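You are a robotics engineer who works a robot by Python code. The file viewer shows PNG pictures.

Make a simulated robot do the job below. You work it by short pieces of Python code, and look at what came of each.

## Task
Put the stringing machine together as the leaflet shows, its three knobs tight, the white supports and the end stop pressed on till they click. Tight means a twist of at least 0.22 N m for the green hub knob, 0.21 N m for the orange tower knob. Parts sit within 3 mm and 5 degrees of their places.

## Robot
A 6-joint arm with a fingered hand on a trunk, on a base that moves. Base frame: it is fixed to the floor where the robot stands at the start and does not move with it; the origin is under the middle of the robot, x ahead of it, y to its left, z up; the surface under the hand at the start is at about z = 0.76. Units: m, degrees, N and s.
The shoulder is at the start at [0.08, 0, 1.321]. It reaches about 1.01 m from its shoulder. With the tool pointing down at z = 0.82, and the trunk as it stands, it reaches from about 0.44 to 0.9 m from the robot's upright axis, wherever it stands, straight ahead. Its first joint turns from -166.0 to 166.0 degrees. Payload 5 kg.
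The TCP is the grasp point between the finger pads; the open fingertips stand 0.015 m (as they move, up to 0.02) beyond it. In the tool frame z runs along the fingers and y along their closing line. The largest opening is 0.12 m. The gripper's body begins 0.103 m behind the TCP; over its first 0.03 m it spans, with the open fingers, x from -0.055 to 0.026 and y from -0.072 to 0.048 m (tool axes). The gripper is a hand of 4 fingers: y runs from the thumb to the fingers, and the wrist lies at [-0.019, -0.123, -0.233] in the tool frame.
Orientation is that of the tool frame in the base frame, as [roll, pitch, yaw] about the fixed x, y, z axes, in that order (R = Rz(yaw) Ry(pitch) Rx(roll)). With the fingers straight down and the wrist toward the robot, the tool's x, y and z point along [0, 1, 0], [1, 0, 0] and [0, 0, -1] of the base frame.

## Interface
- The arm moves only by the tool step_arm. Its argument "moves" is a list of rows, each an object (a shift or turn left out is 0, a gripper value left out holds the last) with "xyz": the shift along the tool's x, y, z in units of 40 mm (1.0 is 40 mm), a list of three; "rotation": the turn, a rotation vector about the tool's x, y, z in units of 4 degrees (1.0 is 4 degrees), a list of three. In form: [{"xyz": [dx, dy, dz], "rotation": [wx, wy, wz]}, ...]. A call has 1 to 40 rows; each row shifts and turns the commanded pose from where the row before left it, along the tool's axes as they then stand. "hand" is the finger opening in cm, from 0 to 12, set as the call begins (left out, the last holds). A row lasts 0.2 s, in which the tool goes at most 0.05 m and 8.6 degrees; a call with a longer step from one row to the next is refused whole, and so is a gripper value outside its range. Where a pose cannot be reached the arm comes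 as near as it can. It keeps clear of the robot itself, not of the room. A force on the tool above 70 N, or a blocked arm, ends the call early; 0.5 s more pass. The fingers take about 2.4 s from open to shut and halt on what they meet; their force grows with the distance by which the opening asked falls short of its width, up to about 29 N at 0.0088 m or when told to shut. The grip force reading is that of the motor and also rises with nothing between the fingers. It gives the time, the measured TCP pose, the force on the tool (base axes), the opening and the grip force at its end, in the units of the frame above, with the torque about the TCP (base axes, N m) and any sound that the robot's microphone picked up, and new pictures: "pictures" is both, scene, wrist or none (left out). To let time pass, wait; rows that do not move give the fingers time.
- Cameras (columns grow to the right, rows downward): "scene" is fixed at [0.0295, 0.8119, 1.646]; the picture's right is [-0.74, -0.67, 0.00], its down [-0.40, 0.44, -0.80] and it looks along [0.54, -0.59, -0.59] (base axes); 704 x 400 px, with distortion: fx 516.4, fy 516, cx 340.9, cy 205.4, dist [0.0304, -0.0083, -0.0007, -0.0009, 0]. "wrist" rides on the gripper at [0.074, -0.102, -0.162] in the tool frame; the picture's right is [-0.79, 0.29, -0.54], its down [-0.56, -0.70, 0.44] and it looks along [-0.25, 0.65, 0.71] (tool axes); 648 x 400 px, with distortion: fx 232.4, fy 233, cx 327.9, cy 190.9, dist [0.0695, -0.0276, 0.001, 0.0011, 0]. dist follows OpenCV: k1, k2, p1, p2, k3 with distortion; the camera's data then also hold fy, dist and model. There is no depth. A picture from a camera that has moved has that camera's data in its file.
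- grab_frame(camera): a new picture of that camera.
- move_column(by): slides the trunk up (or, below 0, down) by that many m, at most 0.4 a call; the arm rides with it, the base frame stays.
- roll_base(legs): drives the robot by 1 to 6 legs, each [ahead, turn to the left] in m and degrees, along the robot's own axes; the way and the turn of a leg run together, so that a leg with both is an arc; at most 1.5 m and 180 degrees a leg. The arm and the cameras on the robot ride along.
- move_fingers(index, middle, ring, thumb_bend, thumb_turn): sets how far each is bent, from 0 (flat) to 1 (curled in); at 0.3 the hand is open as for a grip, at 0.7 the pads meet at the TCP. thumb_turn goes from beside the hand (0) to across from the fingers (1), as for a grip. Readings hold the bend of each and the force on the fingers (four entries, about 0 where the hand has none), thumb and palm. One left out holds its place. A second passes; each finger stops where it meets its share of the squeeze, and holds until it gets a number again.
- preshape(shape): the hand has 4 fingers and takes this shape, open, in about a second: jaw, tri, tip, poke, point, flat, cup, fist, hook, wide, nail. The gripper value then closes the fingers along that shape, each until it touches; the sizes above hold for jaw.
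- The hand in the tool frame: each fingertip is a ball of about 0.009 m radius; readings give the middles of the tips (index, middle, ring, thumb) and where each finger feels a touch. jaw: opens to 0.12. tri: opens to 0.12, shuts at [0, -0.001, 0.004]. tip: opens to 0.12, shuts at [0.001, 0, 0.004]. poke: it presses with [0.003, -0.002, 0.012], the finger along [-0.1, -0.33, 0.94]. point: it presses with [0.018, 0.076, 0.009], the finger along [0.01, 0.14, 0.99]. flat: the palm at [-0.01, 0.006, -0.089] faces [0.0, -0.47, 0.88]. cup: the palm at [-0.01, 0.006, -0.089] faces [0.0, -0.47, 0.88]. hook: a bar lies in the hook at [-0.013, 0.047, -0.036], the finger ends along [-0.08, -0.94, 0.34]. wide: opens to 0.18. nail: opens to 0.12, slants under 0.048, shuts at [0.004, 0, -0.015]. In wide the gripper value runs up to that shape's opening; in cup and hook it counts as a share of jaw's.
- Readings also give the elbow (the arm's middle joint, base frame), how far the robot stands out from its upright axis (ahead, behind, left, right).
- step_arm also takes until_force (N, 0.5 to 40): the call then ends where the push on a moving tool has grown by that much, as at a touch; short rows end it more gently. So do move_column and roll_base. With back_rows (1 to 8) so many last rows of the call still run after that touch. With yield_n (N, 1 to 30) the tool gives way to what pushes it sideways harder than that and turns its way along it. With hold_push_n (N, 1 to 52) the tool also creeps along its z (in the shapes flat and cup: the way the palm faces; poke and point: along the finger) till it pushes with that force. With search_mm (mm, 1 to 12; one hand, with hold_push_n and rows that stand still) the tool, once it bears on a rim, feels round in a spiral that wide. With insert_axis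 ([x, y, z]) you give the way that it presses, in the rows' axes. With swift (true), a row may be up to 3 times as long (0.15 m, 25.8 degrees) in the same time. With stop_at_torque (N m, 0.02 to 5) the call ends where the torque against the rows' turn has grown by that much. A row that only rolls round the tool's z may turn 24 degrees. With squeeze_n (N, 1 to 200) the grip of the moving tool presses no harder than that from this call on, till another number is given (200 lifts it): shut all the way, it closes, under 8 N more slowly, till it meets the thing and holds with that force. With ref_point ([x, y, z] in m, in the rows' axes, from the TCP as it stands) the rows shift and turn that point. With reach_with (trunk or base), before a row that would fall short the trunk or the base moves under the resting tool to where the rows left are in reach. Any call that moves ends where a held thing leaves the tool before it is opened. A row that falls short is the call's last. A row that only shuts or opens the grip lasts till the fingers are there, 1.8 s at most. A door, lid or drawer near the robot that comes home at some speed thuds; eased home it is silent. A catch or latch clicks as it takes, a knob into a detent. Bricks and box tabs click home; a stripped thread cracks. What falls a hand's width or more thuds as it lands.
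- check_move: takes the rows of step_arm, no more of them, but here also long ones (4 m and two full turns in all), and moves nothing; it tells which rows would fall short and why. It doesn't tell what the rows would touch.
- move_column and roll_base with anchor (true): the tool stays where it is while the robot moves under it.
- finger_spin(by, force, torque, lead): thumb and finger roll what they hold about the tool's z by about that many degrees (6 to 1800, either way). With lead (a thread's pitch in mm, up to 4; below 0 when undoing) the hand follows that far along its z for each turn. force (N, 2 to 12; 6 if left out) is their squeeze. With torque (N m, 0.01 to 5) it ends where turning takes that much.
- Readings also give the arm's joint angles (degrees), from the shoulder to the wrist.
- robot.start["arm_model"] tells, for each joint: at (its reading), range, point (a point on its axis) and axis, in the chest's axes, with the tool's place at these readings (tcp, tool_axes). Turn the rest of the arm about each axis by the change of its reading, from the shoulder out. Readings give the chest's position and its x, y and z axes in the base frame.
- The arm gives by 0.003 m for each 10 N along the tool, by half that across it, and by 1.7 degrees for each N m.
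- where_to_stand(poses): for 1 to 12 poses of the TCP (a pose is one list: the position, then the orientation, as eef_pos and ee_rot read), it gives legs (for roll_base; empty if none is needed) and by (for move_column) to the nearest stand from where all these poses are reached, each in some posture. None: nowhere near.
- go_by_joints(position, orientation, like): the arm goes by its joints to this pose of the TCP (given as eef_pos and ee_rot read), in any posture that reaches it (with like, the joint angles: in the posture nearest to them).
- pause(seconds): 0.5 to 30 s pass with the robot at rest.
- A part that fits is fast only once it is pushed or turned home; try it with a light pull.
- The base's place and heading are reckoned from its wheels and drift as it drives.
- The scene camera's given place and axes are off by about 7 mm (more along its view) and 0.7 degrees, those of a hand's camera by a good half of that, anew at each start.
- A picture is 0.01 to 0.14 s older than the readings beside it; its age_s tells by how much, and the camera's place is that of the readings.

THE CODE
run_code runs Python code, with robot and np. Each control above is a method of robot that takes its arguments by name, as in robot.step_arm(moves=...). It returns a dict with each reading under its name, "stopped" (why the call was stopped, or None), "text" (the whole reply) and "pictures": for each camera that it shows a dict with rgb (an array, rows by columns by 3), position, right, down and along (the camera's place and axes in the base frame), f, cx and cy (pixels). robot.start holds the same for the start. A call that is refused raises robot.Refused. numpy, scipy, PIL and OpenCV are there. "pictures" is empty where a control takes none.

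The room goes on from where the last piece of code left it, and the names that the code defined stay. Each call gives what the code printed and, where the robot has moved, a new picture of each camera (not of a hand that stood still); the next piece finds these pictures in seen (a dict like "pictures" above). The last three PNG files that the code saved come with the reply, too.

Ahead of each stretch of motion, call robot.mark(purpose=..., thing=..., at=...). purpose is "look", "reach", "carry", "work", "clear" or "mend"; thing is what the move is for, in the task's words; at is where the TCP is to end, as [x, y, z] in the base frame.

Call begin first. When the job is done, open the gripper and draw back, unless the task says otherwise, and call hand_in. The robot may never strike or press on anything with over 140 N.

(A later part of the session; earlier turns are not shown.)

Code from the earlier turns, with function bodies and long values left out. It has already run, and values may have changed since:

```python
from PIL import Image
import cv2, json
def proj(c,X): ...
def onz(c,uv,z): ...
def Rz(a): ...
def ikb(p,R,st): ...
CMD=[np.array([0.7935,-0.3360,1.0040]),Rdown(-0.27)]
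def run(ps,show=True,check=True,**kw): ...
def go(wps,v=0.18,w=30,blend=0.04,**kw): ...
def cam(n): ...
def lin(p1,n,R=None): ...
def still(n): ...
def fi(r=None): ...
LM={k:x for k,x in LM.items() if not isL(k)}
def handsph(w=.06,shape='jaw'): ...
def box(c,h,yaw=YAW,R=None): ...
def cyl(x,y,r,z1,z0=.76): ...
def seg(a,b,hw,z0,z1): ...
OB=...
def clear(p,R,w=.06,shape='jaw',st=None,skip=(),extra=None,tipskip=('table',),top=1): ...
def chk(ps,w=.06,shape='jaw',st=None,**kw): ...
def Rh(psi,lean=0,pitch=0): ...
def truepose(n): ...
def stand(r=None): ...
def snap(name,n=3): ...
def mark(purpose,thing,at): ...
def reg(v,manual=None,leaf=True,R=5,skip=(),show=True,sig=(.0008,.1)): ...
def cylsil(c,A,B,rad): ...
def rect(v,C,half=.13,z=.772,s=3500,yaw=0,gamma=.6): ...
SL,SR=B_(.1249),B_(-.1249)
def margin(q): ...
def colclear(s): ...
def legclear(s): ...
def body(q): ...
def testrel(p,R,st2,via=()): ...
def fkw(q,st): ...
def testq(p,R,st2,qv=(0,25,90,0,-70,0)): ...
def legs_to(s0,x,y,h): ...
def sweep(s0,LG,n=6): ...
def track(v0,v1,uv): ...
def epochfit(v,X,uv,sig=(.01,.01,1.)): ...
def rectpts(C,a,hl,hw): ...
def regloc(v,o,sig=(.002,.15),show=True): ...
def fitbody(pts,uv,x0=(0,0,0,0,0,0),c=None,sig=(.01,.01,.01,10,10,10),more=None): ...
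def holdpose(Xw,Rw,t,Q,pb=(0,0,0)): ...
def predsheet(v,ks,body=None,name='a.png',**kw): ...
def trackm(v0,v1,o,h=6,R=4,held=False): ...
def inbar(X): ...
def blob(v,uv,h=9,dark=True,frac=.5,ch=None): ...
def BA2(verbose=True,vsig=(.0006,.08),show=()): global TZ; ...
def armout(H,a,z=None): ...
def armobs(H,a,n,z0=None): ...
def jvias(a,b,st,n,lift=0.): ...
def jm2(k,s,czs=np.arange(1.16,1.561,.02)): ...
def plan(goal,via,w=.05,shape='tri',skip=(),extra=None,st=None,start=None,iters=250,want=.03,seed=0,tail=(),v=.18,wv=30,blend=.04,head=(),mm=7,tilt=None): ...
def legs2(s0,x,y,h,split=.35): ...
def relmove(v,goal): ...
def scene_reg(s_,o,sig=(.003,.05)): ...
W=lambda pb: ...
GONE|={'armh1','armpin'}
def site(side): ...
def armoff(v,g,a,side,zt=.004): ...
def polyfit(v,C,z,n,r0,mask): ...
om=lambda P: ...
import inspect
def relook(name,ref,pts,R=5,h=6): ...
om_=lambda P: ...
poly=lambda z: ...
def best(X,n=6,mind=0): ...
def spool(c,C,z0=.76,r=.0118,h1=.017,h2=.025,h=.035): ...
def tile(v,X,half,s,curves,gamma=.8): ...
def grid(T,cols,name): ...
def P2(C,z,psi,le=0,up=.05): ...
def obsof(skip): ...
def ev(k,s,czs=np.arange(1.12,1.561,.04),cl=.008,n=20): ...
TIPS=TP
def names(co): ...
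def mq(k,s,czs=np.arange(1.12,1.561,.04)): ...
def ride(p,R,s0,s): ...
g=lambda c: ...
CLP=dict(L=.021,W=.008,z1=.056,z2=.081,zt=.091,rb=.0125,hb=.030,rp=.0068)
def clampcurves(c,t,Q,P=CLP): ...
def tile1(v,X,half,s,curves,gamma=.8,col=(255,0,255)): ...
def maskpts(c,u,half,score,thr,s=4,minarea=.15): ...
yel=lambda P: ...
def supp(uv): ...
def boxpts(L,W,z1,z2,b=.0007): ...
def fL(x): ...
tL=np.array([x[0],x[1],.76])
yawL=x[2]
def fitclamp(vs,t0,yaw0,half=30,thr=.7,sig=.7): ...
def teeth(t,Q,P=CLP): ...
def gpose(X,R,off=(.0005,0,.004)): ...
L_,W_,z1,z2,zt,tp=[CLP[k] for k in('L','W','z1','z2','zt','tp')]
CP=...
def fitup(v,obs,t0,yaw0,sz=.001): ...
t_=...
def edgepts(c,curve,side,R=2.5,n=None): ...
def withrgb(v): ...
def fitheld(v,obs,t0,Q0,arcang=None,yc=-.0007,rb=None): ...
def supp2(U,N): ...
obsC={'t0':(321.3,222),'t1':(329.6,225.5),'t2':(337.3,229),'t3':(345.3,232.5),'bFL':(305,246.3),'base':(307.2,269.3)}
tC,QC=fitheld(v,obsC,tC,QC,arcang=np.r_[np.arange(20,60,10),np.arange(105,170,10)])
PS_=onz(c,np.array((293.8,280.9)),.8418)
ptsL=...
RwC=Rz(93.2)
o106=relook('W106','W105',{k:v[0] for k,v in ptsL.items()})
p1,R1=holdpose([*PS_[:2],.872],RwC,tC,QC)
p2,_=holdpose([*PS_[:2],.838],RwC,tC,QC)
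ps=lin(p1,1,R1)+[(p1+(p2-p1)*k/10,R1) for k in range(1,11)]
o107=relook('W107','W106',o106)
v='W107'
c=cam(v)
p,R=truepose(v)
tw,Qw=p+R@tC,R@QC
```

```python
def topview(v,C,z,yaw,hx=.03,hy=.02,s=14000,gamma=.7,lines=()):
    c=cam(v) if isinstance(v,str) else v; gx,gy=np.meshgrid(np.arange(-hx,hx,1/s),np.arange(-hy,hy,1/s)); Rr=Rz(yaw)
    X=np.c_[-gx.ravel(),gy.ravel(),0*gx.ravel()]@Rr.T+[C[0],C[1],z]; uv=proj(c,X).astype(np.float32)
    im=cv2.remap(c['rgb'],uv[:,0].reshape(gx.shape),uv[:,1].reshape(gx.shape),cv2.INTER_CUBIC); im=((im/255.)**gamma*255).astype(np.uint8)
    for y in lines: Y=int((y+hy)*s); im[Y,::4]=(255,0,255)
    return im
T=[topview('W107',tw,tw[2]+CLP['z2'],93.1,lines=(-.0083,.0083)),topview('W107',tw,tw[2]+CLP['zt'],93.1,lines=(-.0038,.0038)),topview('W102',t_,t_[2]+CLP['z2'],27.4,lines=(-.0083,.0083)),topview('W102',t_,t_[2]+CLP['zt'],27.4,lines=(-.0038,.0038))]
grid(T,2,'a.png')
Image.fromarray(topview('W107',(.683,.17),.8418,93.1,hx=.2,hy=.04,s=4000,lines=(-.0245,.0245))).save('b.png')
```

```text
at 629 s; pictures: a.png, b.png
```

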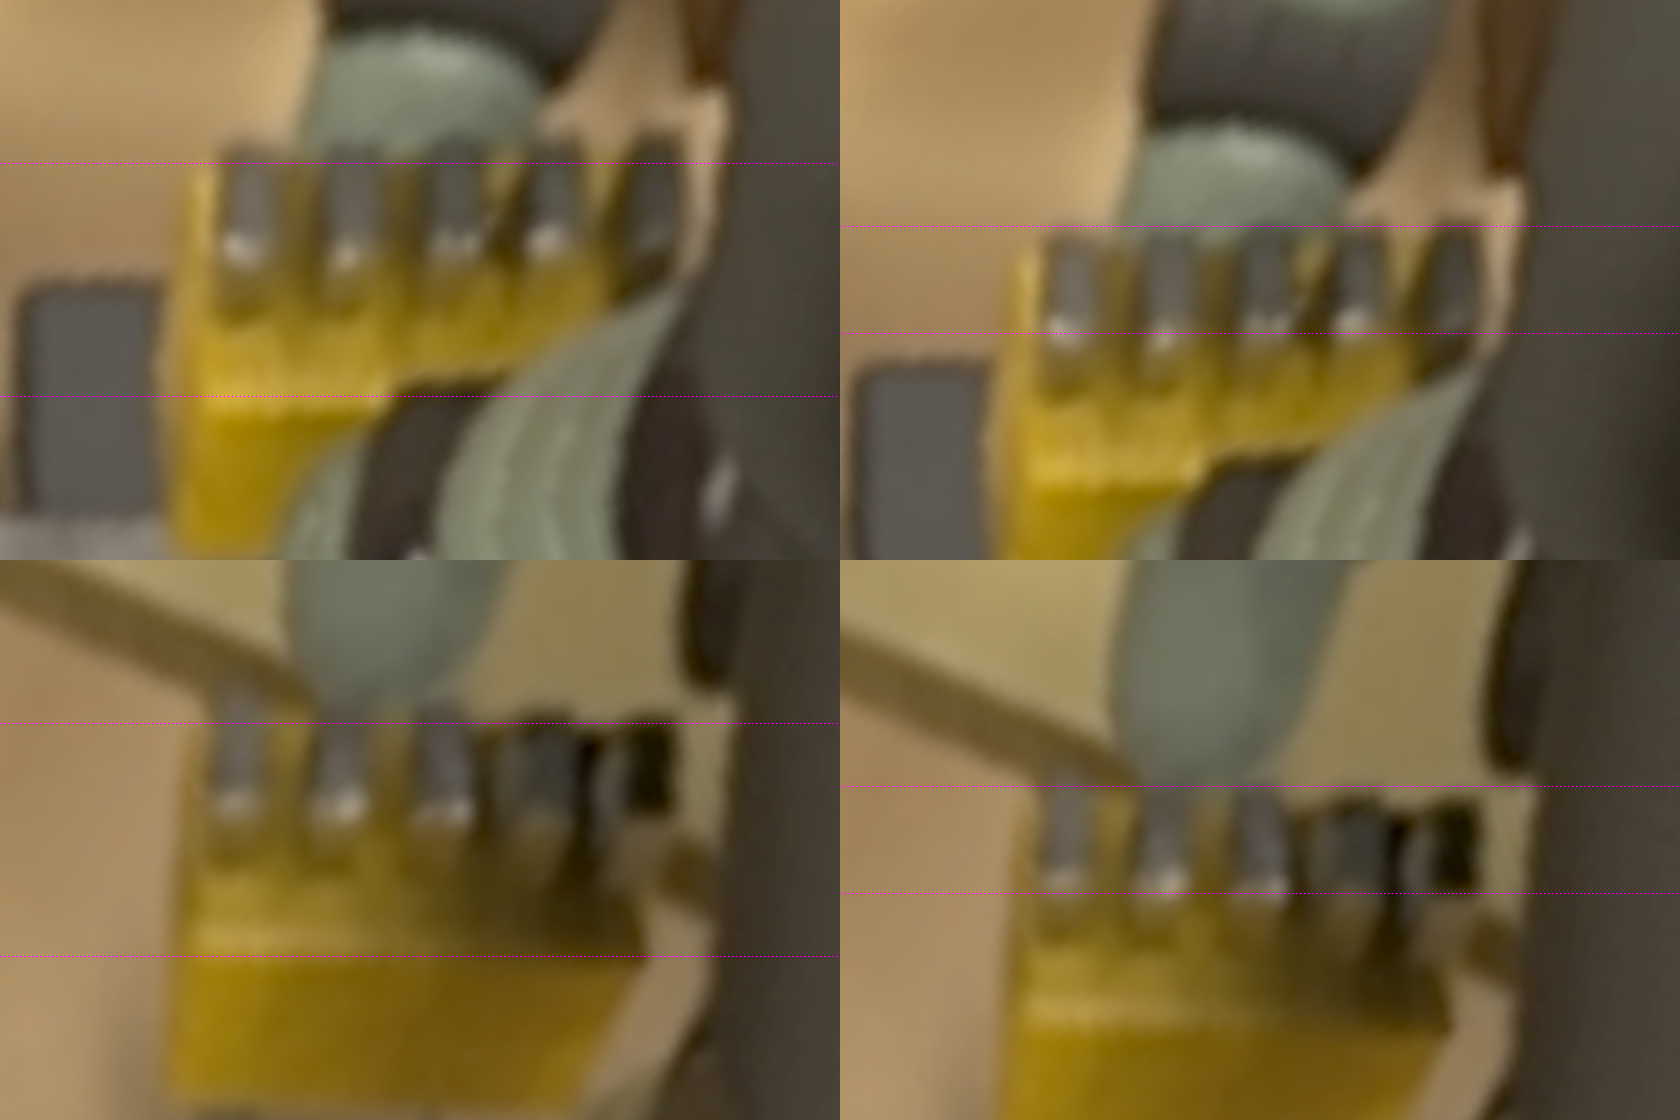

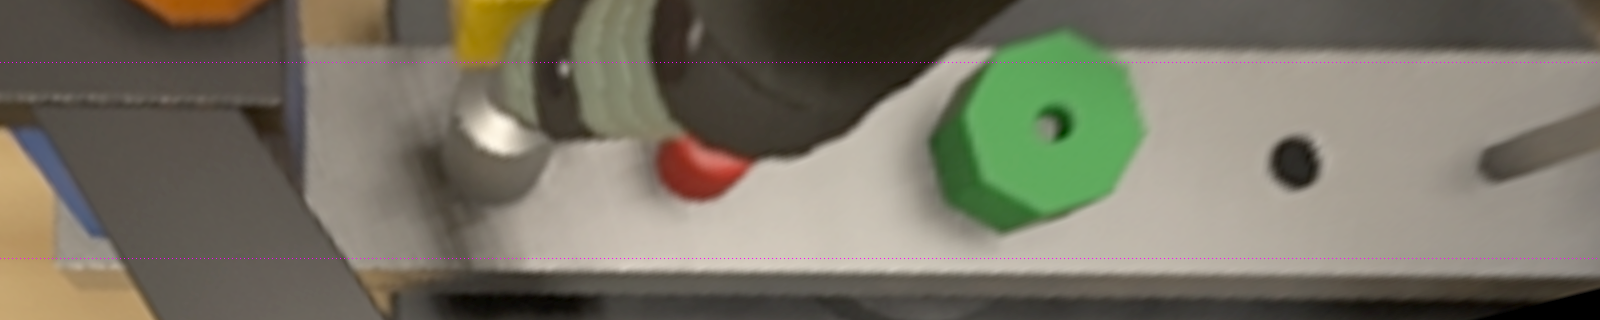

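```python
CMD[0],CMD[1]=truepose('W107')
p1,R1=holdpose(tw+[0,-.0004,-.002],Rz(91.0),tC,QC)
r=run(lin(p1,2,R1)+[(p1,R1)]); fi()
mark('clear','yellow clamp',p1+[0,0,.06])
r=run(still(5),hand=3.8); fi()
o108=relook('W108','W107',o107)
C_=PS_
T=[topview('W108',C_,.8418+CLP['z2'],93.0,lines=(-.0083,.0083)),topview('W108',C_,.8418+CLP['zt'],93.0,lines=(-.0038,.0038))]
grid(T,2,'a.png')
c=cam('W108'); grid([tile1('W108',PS_+[0,0,.04],42,11,clampcurves(c,PS_,Rz(93))+teeth(PS_,Rz(93)))],1,'b.png')
```

```text
t 629.7 pos [0.682, 0.2402, 0.9179] rot [178.0, -14.8, 89.2] F [0.8, 0.4, 3.4] T [0.02, 0.03, 0.0] w 0.0106 ff 19.7 q [-81.1, 0.6, 0.0, 102.7, -18.8, -66.3, 51.1] stop None
{'touch': [[0.0019, 0.0092, 0.004], None, None, [-0.0003, -0.0093, 0.0033]], "joints allow a turn about the tool's z of": [90.0, -190.0]}
   meas-cmd mm [0.2 0.5 3.2] deg [0.35 0.03 0.12]
   tips [0.0025, 0.0136, 0.0057] [-0.0107, -0.0034, -0.0689] [0.0, -0.0136, 0.0029] forces [18.8, 0.0, 0.0, 0.1, 18.4, 0.0] bend [0.67, 1.0, 1.0, 0.67, 1.0]
t 633.0 pos [0.682, 0.2402, 0.918] rot [178.0, -14.5, 89.2] F [-0.6, -0.2, -0.2] T [-0.05, 0.01, 0.0] w 0.0384 ff 0.0 q [-81.1, 0.7, 0.0, 102.7, -18.8, -66.5, 51.0] stop None
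{'mean force': [0.0, 0.08, 0.32], "joints allow a turn about the tool's z of": [90.0, -180.0]}
   meas-cmd mm [0.2 0.5 3.3] deg [0.05 0.03 0.12]
   tips [0.0012, 0.0279, 0.0058] [-0.011, -0.0039, -0.0561] [0.0002, -0.0285, 0.0039] forces [0.1, 0.1, 0.0, 0.0, 0.0, 0.1] bend [0.57, 0.93, 0.95, 0.57, 1.0]
regloc W108 [-1.2 -0.8 -1.6] [-0.13 -0.15  0.17] {'_kn': [-0.3, 0.3], '_op': [-0.6, -0.5], '_tB': [0.4, 0.1], '_g': [0.3, -0.1], '_hole': [0.0, 0.1], '_sR': [-0.2, -0.1], '_bc': [0.5, 0.5], '_pc': [0.2, -0.3]}
at 633 s; pictures: scene, wrist, a.png, b.png
```

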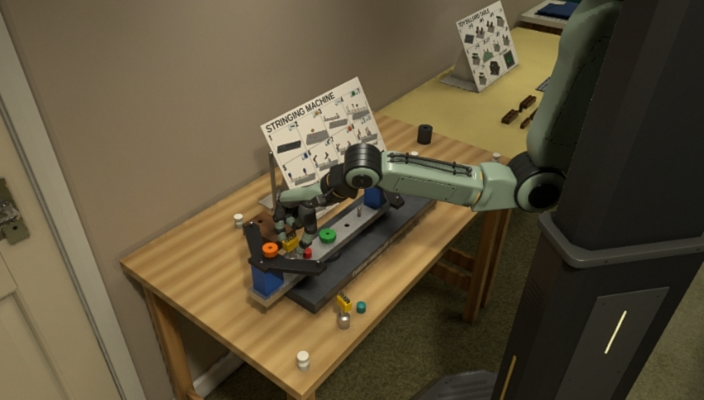

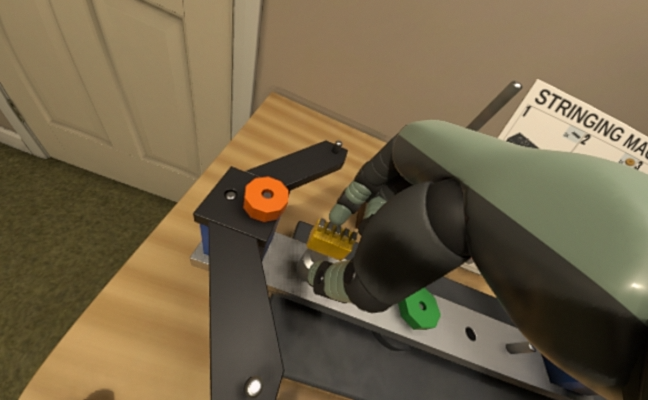

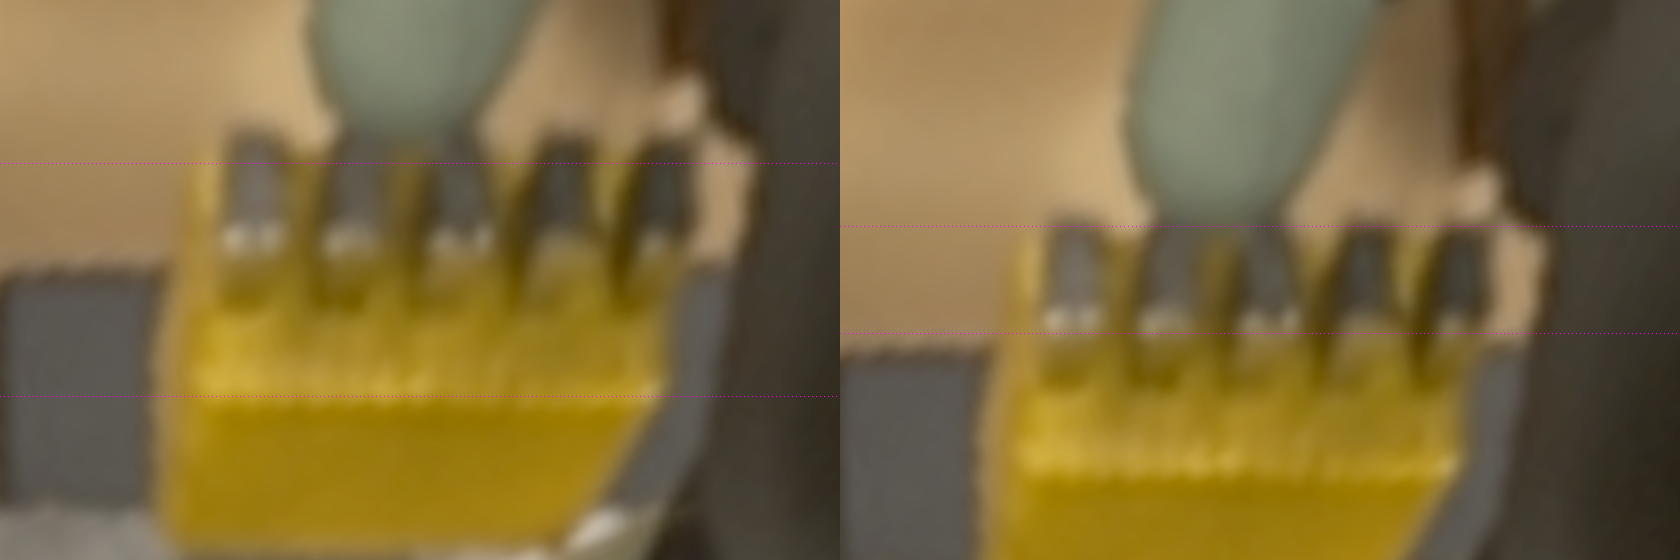

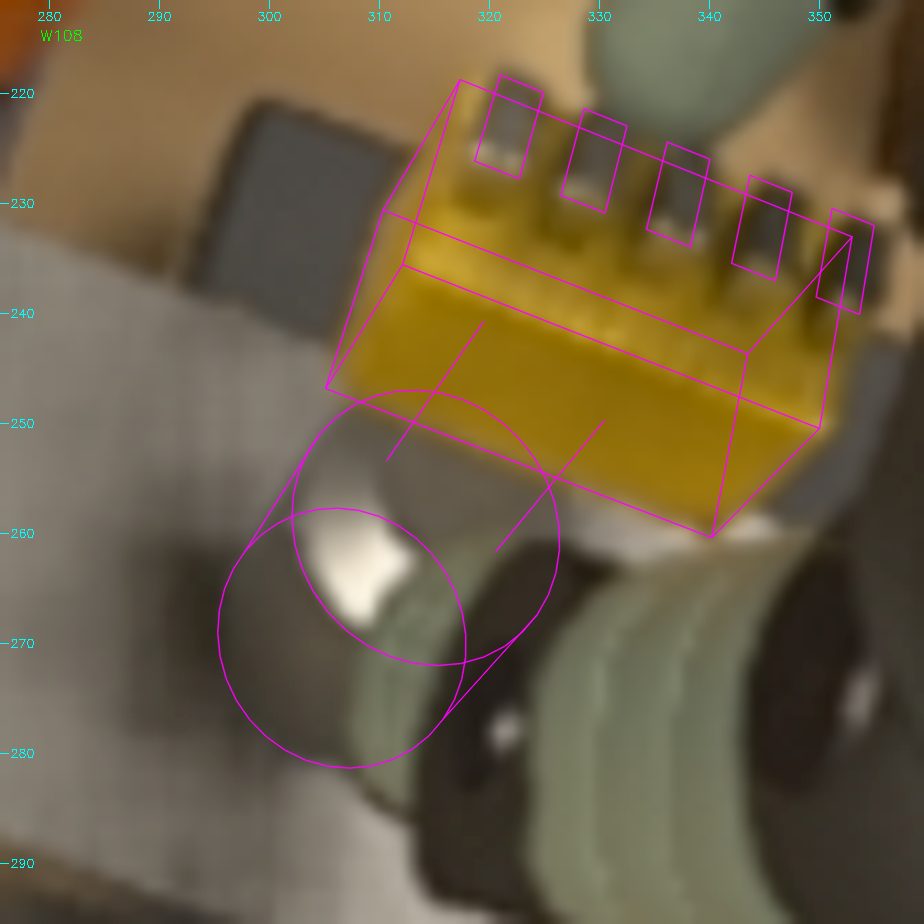

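```python
OB.pop('clampR'); OB.pop('bsL'); OB['cmL']=cyl(PS_[0],PS_[1],.018,.933,.8418)
Image.fromarray(np.hstack([rect('W82',(.58,.26),half=.1,z=.9232,s=4000),rect('W105',(.58,.26),half=.1,z=.9232,s=4000)])).save('a.png')
print({k:(OB[k][1].round(4),OB[k][2]) for k in ('mL0','mL1','mL2')}); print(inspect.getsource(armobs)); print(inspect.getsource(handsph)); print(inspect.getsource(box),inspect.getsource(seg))
```

```text
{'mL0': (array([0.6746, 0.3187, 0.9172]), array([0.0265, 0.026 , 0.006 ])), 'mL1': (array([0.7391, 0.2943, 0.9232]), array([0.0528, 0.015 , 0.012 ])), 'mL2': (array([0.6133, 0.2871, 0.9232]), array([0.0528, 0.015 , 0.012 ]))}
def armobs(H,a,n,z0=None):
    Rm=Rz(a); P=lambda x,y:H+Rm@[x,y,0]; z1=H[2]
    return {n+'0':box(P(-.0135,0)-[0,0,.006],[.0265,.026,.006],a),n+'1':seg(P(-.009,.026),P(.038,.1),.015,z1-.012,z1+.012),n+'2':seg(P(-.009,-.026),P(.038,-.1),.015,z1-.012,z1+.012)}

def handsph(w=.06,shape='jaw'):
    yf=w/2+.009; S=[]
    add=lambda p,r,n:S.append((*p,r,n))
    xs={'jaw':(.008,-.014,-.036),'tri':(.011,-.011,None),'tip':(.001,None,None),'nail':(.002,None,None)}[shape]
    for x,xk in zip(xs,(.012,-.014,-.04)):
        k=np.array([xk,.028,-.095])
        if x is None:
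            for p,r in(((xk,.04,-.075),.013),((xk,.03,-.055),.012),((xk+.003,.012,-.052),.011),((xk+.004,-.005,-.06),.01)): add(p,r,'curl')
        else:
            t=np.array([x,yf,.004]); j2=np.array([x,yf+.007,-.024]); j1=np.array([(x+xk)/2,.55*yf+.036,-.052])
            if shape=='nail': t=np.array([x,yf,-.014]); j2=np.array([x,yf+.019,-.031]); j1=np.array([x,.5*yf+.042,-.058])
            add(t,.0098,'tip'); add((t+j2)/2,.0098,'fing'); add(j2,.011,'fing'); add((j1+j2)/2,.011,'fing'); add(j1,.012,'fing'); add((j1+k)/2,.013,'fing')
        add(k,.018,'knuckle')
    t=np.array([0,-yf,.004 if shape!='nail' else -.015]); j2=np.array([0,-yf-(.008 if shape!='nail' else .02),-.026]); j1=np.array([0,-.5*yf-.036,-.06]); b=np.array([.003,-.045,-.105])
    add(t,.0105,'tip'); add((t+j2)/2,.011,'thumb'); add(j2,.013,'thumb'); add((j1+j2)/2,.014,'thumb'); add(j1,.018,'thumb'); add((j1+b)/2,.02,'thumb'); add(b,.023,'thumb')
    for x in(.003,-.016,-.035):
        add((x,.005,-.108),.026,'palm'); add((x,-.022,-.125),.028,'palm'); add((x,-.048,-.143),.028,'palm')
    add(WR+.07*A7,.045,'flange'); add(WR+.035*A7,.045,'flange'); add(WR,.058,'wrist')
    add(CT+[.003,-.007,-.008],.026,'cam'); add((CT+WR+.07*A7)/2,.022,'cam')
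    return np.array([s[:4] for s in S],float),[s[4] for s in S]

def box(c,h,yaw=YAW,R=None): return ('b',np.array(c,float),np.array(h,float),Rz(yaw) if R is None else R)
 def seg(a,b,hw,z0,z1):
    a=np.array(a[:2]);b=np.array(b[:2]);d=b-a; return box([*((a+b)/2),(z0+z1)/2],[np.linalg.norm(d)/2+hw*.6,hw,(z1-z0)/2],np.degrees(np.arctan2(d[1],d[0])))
at 633 s; pictures: a.png
```

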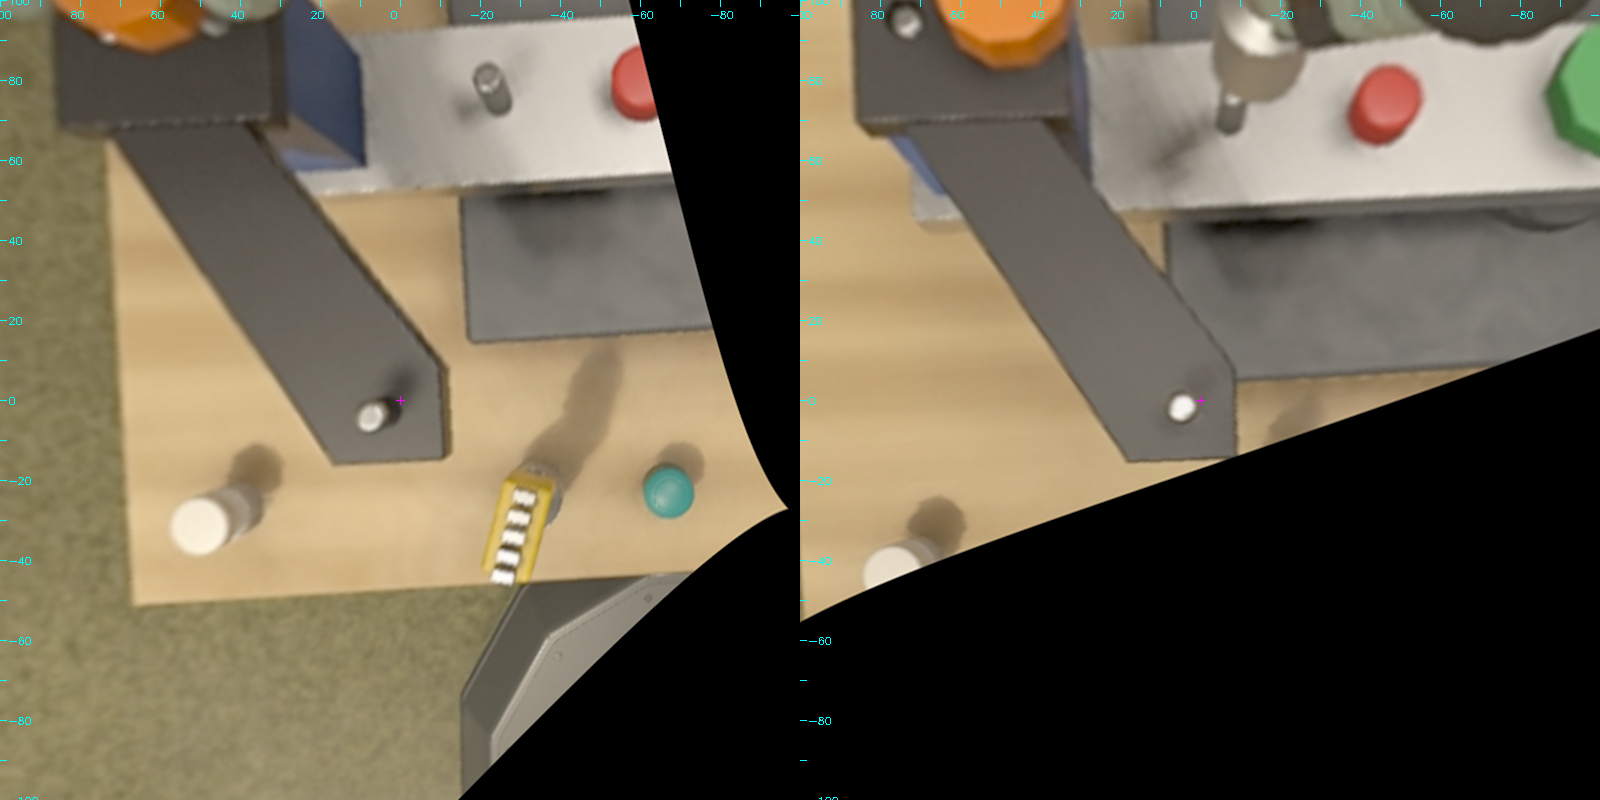

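```python
for k,X in TIPS.items():
    sd_=1 if k[0]=='L' else -1
    OB['e'+k]=box([X[0],X[1]+.0015*sd_,.9172],[.014,.014,.006],3.1); OB['p'+k]=cyl(X[0],X[1]+.0015*sd_,.004,.937,.92)
for k in ('mL1','mL2','mR1','mR2'):
    o=OB[k]; OB[k]=('b',np.array([o[1][0],o[1][1],.9172]),np.array([.047,.0145,.006]),o[3])
OB['wFL']=cyl(.5185,.3745,.012,.795)
st=stand(); print(st)
for le in (-10,-15,-20,-25,-30,-35):
    R_=Rh(yawL+90,le); g_=gpose(tL+[0,0,.072],R_)
    cl=[clear(g_[0]+[0,0,d],R_,.038,'tip',st,skip=('clampL',)) for d in (0,.02,.04,.06,.09)]
    gp=gpose([*SR[:2],.8418+.072],Rh(3.1,le))
    print(le,[(x[0],round(x[1])) for x in cl[:1]],[(x[0][0],round(x[1])) for x in cl[1:]],'| put',[(clear(gp[0]+[0,0,d],gp[1],.038,'tip',(*st[:3],cz),skip=('bsR',))[0][0],round(margin(ikb(gp[0]+[0,0,d],gp[1],(*st[:3],cz))))) for cz in (1.5,1.56) for d in (0,.06)])
for cz in (1.4,1.45,1.5,1.56): print(cz,[round(margin(ikb(*gpose(tL+[0,0,.072+d],Rh(yawL+90,le)),(*st[:3],cz)))) for le in (-20,-25,-30) for d in (0,.15)])
```

```text
(0.21058808266057158, -0.048612185027683365, -37.2870399883545, 1.4991)
-10 [((-0.012, 'eLF', 'curl'), 10)] [(-0.011, 10), (-0.001, 10), (0.011, 10), (0.02, 11)] | put [(0.026, 10), (0.049, 13), (0.026, 9), (0.049, 10)]
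-15 [((-0.005, 'eLF', 'curl'), 11)] [(-0.006, 11), (0.005, 11), (0.016, 11), (0.02, 11)] | put [(0.031, 11), (0.049, 13), (0.031, 10), (0.049, 11)]
-20 [((0.003, 'eLF', 'curl'), 12)] [(0.0, 12), (0.01, 12), (0.021, 12), (0.02, 12)] | put [(0.032, 12), (0.049, 14), (0.032, 11), (0.049, 12)]
-25 [((0.008, 'eLF', 'curl'), 14)] [(0.006, 14), (0.014, 14), (0.026, 14), (0.02, 13)] | put [(0.032, 12), (0.049, 14), (0.032, 12), (0.049, 12)]
-30 [((0.013, 'eLF', 'curl'), 15)] [(0.012, 15), (0.019, 15), (0.026, 15), (0.02, 15)] | put [(0.032, 13), (0.048, 14), (0.032, 13), (0.048, 13)]
-35 [((0.019, 'eLF', 'curl'), 17)] [(0.018, 17), (0.024, 17), (0.026, 17), (0.02, 17)] | put [(0.032, 13), (0.048, 14), (0.032, 13), (0.048, 13)]
1.4 [12, 8, 13, 8, 15, 8]
1.45 [12, 12, 14, 12, 15, 13]
1.5 [12, 12, 14, 13, 15, 14]
1.56 [12, 12, 13, 13, 14, 15]
at 633 s; pictures: none, as the robot has not moved
```

```python
CMD[0],CMD[1]=truepose('W108')
RL=Rh(yawL+90,-33); gL=gpose(tL+[0,0,.072],RL)
hovL=(gL[0]+np.array([-.022,.006,.045]),RL)
up=(CMD[0]+np.array([0,-.004,.04]),CMD[1])
ps=plan(hovL,[(np.array([.63,.21,.99]),Rh(30,-5)),(np.array([.52,.22,.96]),Rh(65,-28))],w=.038,shape='tip',skip=('cmL','clampL'),head=[up],iters=300,v=.2,wv=35,want=.025,mm=9,blend=.03)
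chk(ps,.038,'tip',stand())
```

```text
rows 17 min joint margin 11 at 4 [(0.026, 'eLF', 'tip', 9), (0.031, 'mL2', 'tip', 3), (0.034, 'pLF', 'tip', 6), (0.035, 'mL1', 'tip', 0)]
via [([0.542, 0.202, 0.951], 25, 9), ([0.517, 0.201, 0.932], 63, 29)] len 0.27
rows 17 min joint margin 11 at 4 [(-0.001, 'cmL', 'tip', 0), (0.021, 'clampL', 'tip', 16), (0.026, 'eLF', 'tip', 9), (0.031, 'mL2', 'tip', 3)]
at 633 s; pictures: none, as the robot has not moved
```

```python
OB['cmL']=box([PS_[0],PS_[1],.8875],[.0168,.0086,.0457],93); OB['clampL']=box([tL[0],tL[1],.8055],[.0168,.0086,.0457],yawL)
up=(CMD[0]+np.array([0,-.003,.05]),CMD[1])
ps=plan(hovL,[(np.array([.56,.205,.965]),Rh(25,-8)),(np.array([.517,.205,.935]),Rh(63,-29))],w=.038,shape='tip',skip=('cmL','clampL'),head=[up],iters=200,v=.2,wv=35,want=.028,mm=9,blend=.025)
print([(round(float(clear(p,R,.038,'tip',stand(),skip=[k for k in OB if k!='cmL'])[0][0]),3),round(p[2],3)) for p,R in ps[:7]])
chk(ps[3:],.038,'tip',stand())
```

```text
rows 17 min joint margin 11 at 4 [(0.028, 'eLF', 'fing', 10), (0.032, 'mL2', 'tip', 0), (0.034, 'mL1', 'tip', 0), (0.036, 'mL0', 'tip', 0)]
via [([0.56, 0.182, 0.945], 23, 7), ([0.512, 0.199, 0.913], 61, 28)] len 0.29
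[(0.009, np.float64(0.924)), (0.01, np.float64(0.945)), (0.018, np.float64(0.962)), (0.015, np.float64(0.959)), (0.033, np.float64(0.954)), (0.062, np.float64(0.949)), (0.084, np.float64(0.944))]
rows 14 min joint margin 11 at 1 [(0.015, 'cmL', 'tip', 0), (0.022, 'clampL', 'tip', 13), (0.028, 'eLF', 'fing', 7), (0.037, 'mL2', 'tip', 6)]
at 633 s; pictures: none, as the robot has not moved
```

```python
mark('reach','yellow clamp',gL[0])
r=run(ps); fi()
v='W109'; snap(v); reg(v); print(truepose(v)[0],hovL[0]); c=cam(v)
grid([tile1(v,tL+[0,0,.055],50,8,clampcurves(c,tL,Rz(yawL))+teeth(tL,Rz(yawL))),tile1(v,tL+[0,0,.055],50,8,[])],2,'a.png')
```

```text
t 636.7 pos [0.5076, 0.2446, 0.8805] rot [-179.9, 32.7, 165.0] F [-0.4, 0.4, 0.2] T [0.01, -0.01, -0.02] w 0.0385 ff 0.0 q [-106.8, -15.6, 0.0, 110.4, -26.8, -54.3, -9.5] stop None
{"joints allow a turn about the tool's z of": [50.0, -110.0]}
   meas-cmd mm [ 2.3  0.9 -0.1] deg [-0.01  0.31 -0.32]
   tips [0.0012, 0.0279, 0.0058] [-0.011, -0.0039, -0.0561] [0.0002, -0.0285, 0.0039] forces [0.1, 0.0, 0.0, 0.0, 0.1, 0.0] bend [0.57, 0.93, 0.95, 0.57, 1.0]
no landmarks
[0.5046 0.2476 0.8811] [0.5032 0.2461 0.8806]
at 637 s; pictures: scene, wrist, a.png
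```

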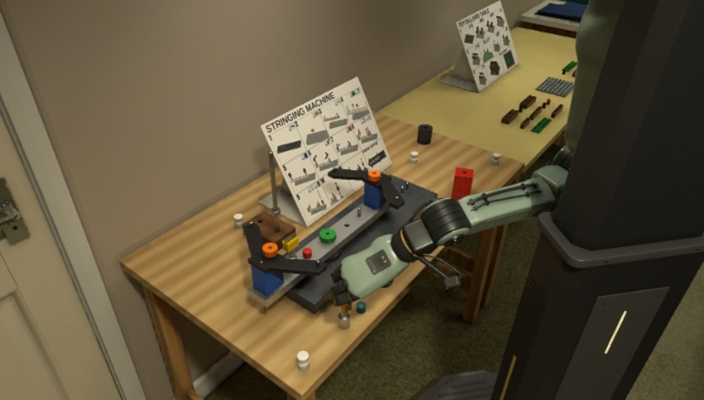

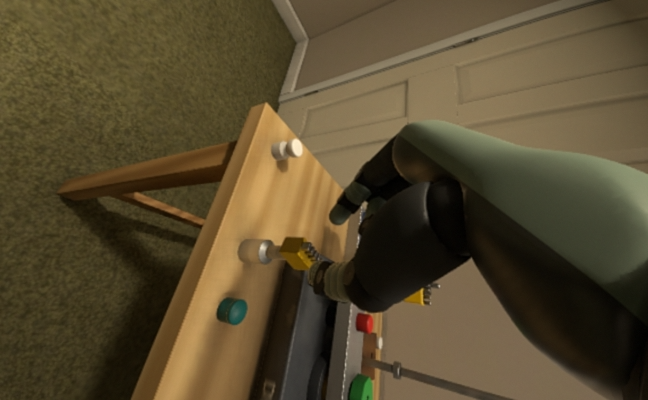

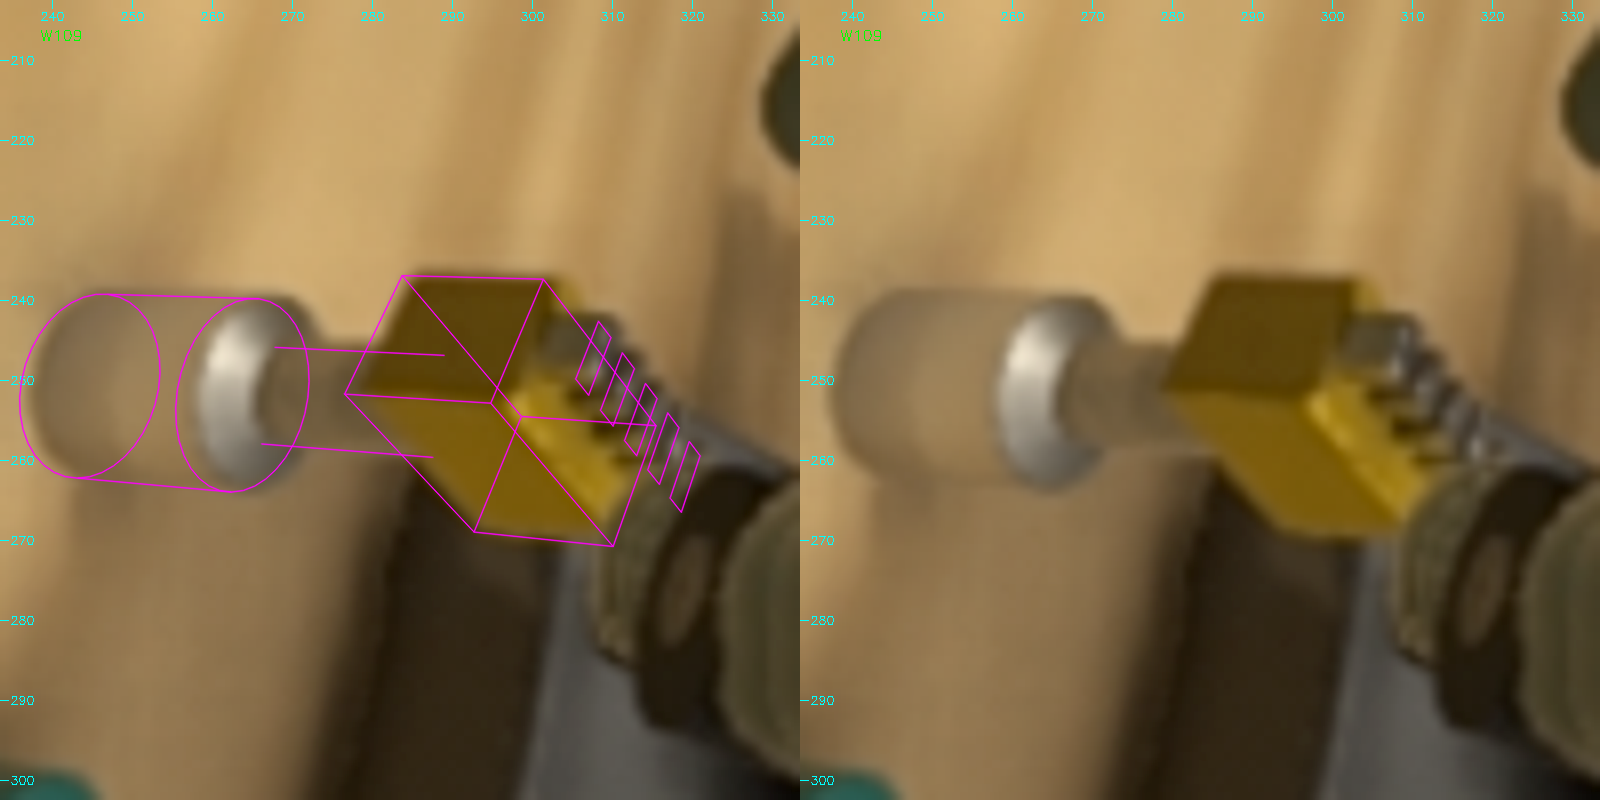

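```python
CP.update({'bBL':[L_,-W_,z1],'tBL':[L_,-W_,z2]})
t2,y2=fitup('W109',{'bFL':(278.3,251),'bFR':(294,268.5),'tFL':(296.7,252),'bBL':(285.5,236.3),'tBL':(303.5,236.8),'base':(246.6,250.3)},tL,yawL+180)
CMD[0],CMD[1]=truepose('W109')
RL=Rh(y2-90,-33); gL=gpose(t2+[0,0,.072],RL,off=(.0008,-.0006,.004))
r=go([gL],v=.06); fi()
v='W110'; snap(v); print(truepose(v)[0],gL[0]); c=cam(v)
grid([tile1(v,t2+[0,0,.055],50,8,clampcurves(c,t2,Rz(y2))+teeth(t2,Rz(y2))),tile1(v,t2+[0,0,.055],50,8,[])],2,'a.png')
```

```text
[  0.5287   0.2407   0.7604 164.722 ] [ 0.1 -0.1  0.1  0.1 -0.1 -0.   0.1  0.1 -0.3  0.   0.2 -0.1]
t 638.4 pos [0.5288, 0.2384, 0.8371] rot [-180.0, 32.4, 164.3] F [-1.2, -0.3, -0.3] T [0.02, -0.01, -0.02] w 0.0385 ff 0.0 q [-102.2, -14.5, 0.0, 102.3, -26.3, -46.2, -9.9] stop None
{"joints allow a turn about the tool's z of": [160.0, -170.0]}
   meas-cmd mm [-0.6 -0.7  0.9] deg [0.16 0.58 0.13]
   tips [0.0012, 0.0279, 0.0058] [-0.011, -0.0039, -0.0561] [0.0002, -0.0285, 0.0039] forces [0.1, 0.0, 0.0, 0.1, 0.1, 0.0] bend [0.57, 0.93, 0.95, 0.57, 1.0]
[0.5271 0.2416 0.8368] [0.5274 0.2417 0.8362]
at 638 s; pictures: scene, wrist, a.png
```

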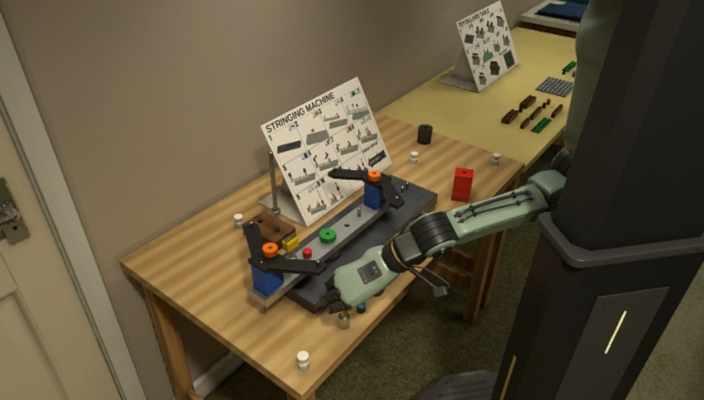

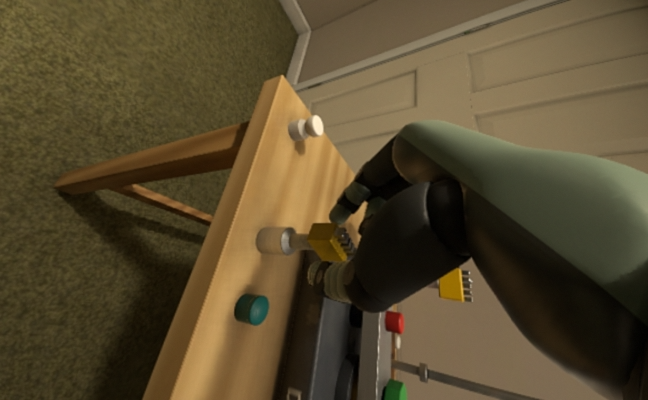

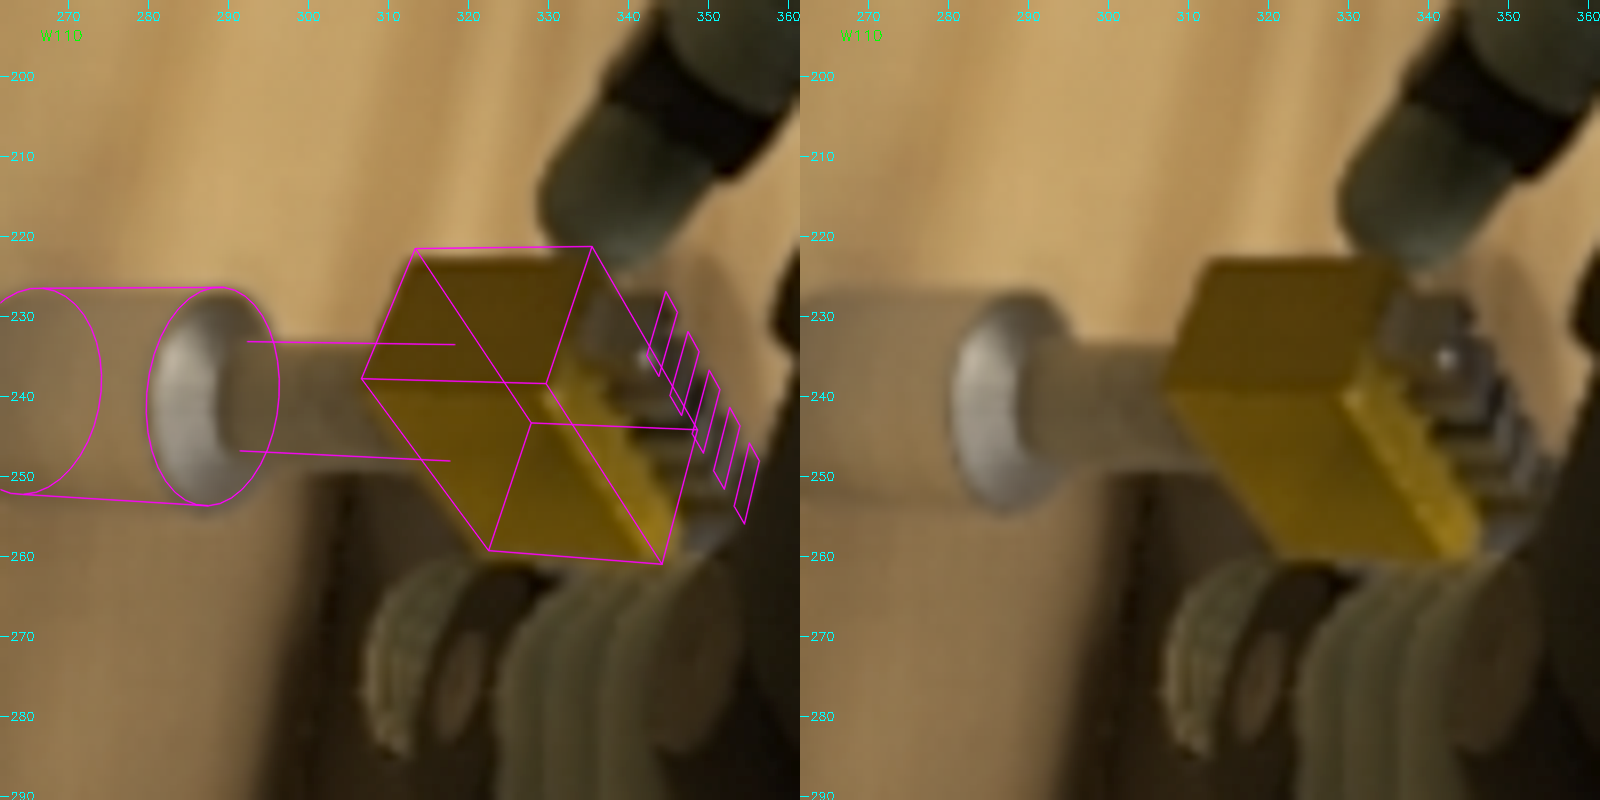

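```python
CMD[0],CMD[1]=truepose('W110')
r=run(still(8),hand=0,squeeze_n=20); fi()
v='W111'; snap(v); p,R=truepose('W110')
Q0=R.T@Rz(y2); t0=R.T@(t2-p)+[0,-.001,0]
c=withrgb(v); grid([tile1(c,t0+Q0@[0,0,.05],55,8,clampcurves(c,t0,Q0)+teeth(t0,Q0)),tile1(c,t0+Q0@[0,0,.05],55,8,[])],2,'a.png')
OB.pop('clampL')
XC=np.array([[*(t0+Q0@[0,0,z]),r_] for z,r_ in ((.012,.017),(.035,.013),(.055,.01),(.075,.018))])
hov=holdpose([*SR[:2],.869+.03],Rz(93.1),t0,Q0)
up=(CMD[0]+np.array([-.006,-.003,.03]),CMD[1])
ps=plan(hov,[(np.array([.53,.17,.92]),Rh(55,-33)),(np.array([.64,.05,.98]),Rh(15,-33))],w=.02,shape='tip',skip=('bsR','table'),extra=XC,head=[up],iters=250,v=.2,wv=35,want=.028,mm=10,blend=.025,tilt=0)
```

```text
t 641.0 pos [0.5286, 0.2382, 0.8369] rot [-180.0, 32.4, 164.3] F [0.6, 0.1, -0.2] T [-0.01, -0.02, 0.0] w 0.0147 ff 19.9 q [-102.2, -14.5, 0.0, 102.3, -26.3, -46.2, -9.9] stop None
{'mean force': [0.04, 0.13, 0.26], 'touch': [[0.0016, 0.0077, 0.0039], None, None, [-0.0005, -0.01, 0.0034]], "joints allow a turn about the tool's z of": [160.0, -170.0]}
   meas-cmd mm [-0.4 -0.8  0.1] deg [0.06 0.12 0.01]
   tips [0.0022, 0.0139, 0.0042] [-0.01, -0.0031, -0.0697] [0.0005, -0.0173, 0.0025] forces [17.8, 0.0, 0.1, 0.0, 17.9, 0.1] bend [0.67, 1.0, 1.0, 0.65, 1.0]
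rows 15 min joint margin 11 at 10 [(0.014, 'eLF', 'curl', 0), (0.017, 'mL2', 'curl', 0), (0.026, 'pLF', 'curl', 0), (0.028, 'knR', 'held', 14)]
via [([0.513, 0.188, 0.929], 55, 33), ([0.64, 0.082, 0.96], 17, 33)] len 0.37
at 641 s; pictures: scene, wrist, a.png
```

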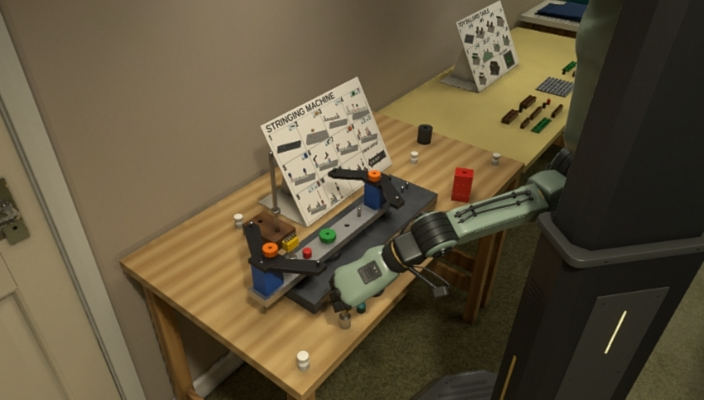

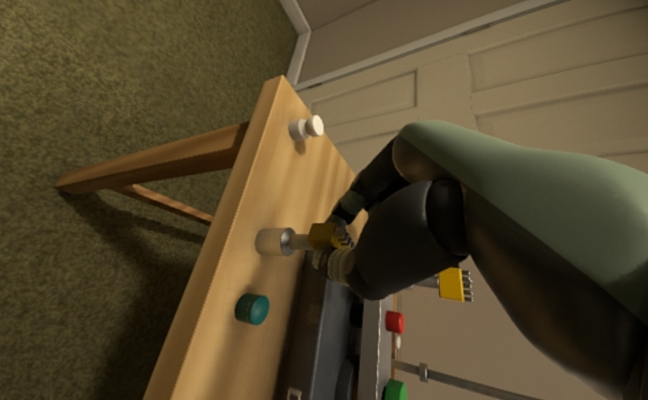

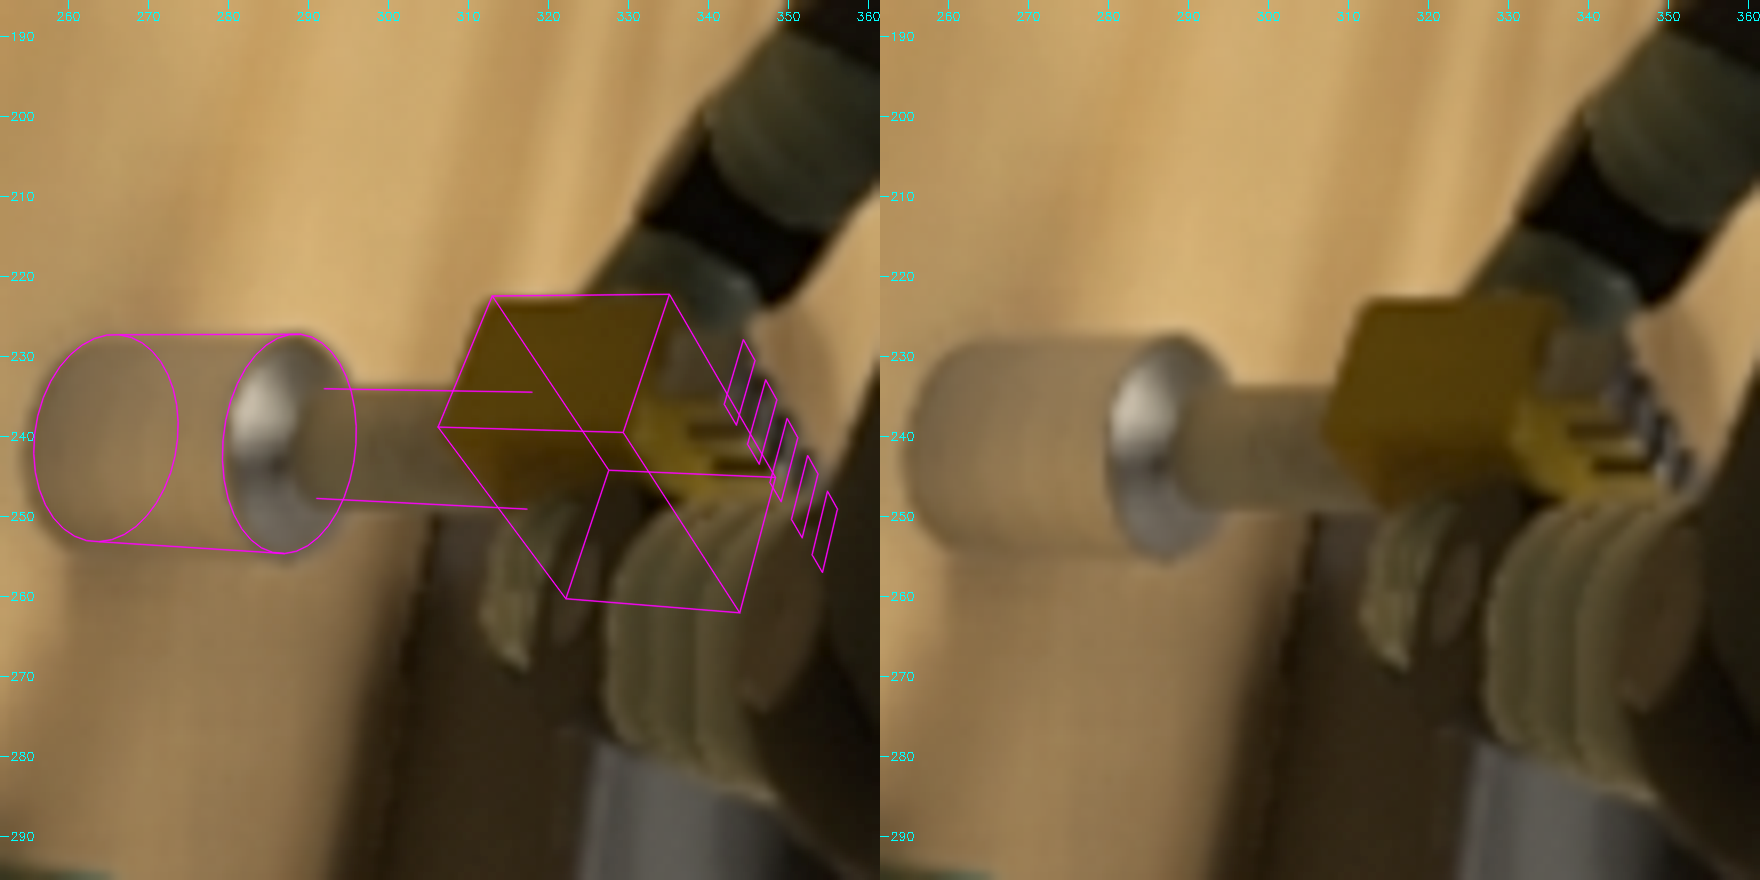

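```python
mark('carry','yellow clamp',hov[0]-[0,0,.057])
r=run(ps); fi()
v='W112'; snap(v); reg(v); c=cam(v); p,R=truepose(v); print(p)
tw,Qw=p+R@t0,R@Q0; print('base',tw,SR)
pin=np.array([*SR[:2],.8418])
grid([tile1(v,tw+[0,0,.02],70,6,clampcurves(c,tw,Qw)+teeth(tw,Qw)+cylsil(c,pin,pin+[0,0,.027],.0046)),tile1(v,tw+[0,0,.02],70,6,[])],2,'a.png')
Image.fromarray(c['rgb']).resize((1296,800)).save('b.png')
```

```text
t 644.5 pos [0.6938, -0.0074, 0.9762] rot [179.7, 32.8, 92.8] F [-0.1, -0.2, -0.4] T [0.02, -0.01, 0.0] w 0.0154 ff 19.5 q [-71.4, -2.6, 0.0, 114.5, -42.8, -88.4, 11.3] stop None
{'touch': [[0.0015, 0.0095, 0.0042], None, None, [0.0008, -0.0088, 0.0033]], "joints allow a turn about the tool's z of": [60.0, -80.0]}
   meas-cmd mm [-0.3 -1.4  0.8] deg [-0.25 -0.29  0.3 ]
   tips [0.0022, 0.0139, 0.0042] [-0.01, -0.0031, -0.0697] [0.0011, -0.0164, 0.0032] forces [18.4, 0.1, 0.0, 0.0, 18.3, 0.1] bend [0.66, 1.0, 1.0, 0.65, 1.0]
reg W112 ['rodfoot', 'blkBL', 'leafTL', 'bHoleR'] 0 rms 0.52 corr mm [-0.  -1.  -0.3] [-0.01  0.22  0.03]
[ 0.6926 -0.0031  0.9771]
base [ 0.6914 -0.0055  0.9007] [ 0.6932 -0.0037  0.    ]
at 644 s; pictures: scene, wrist, a.png, b.png
```

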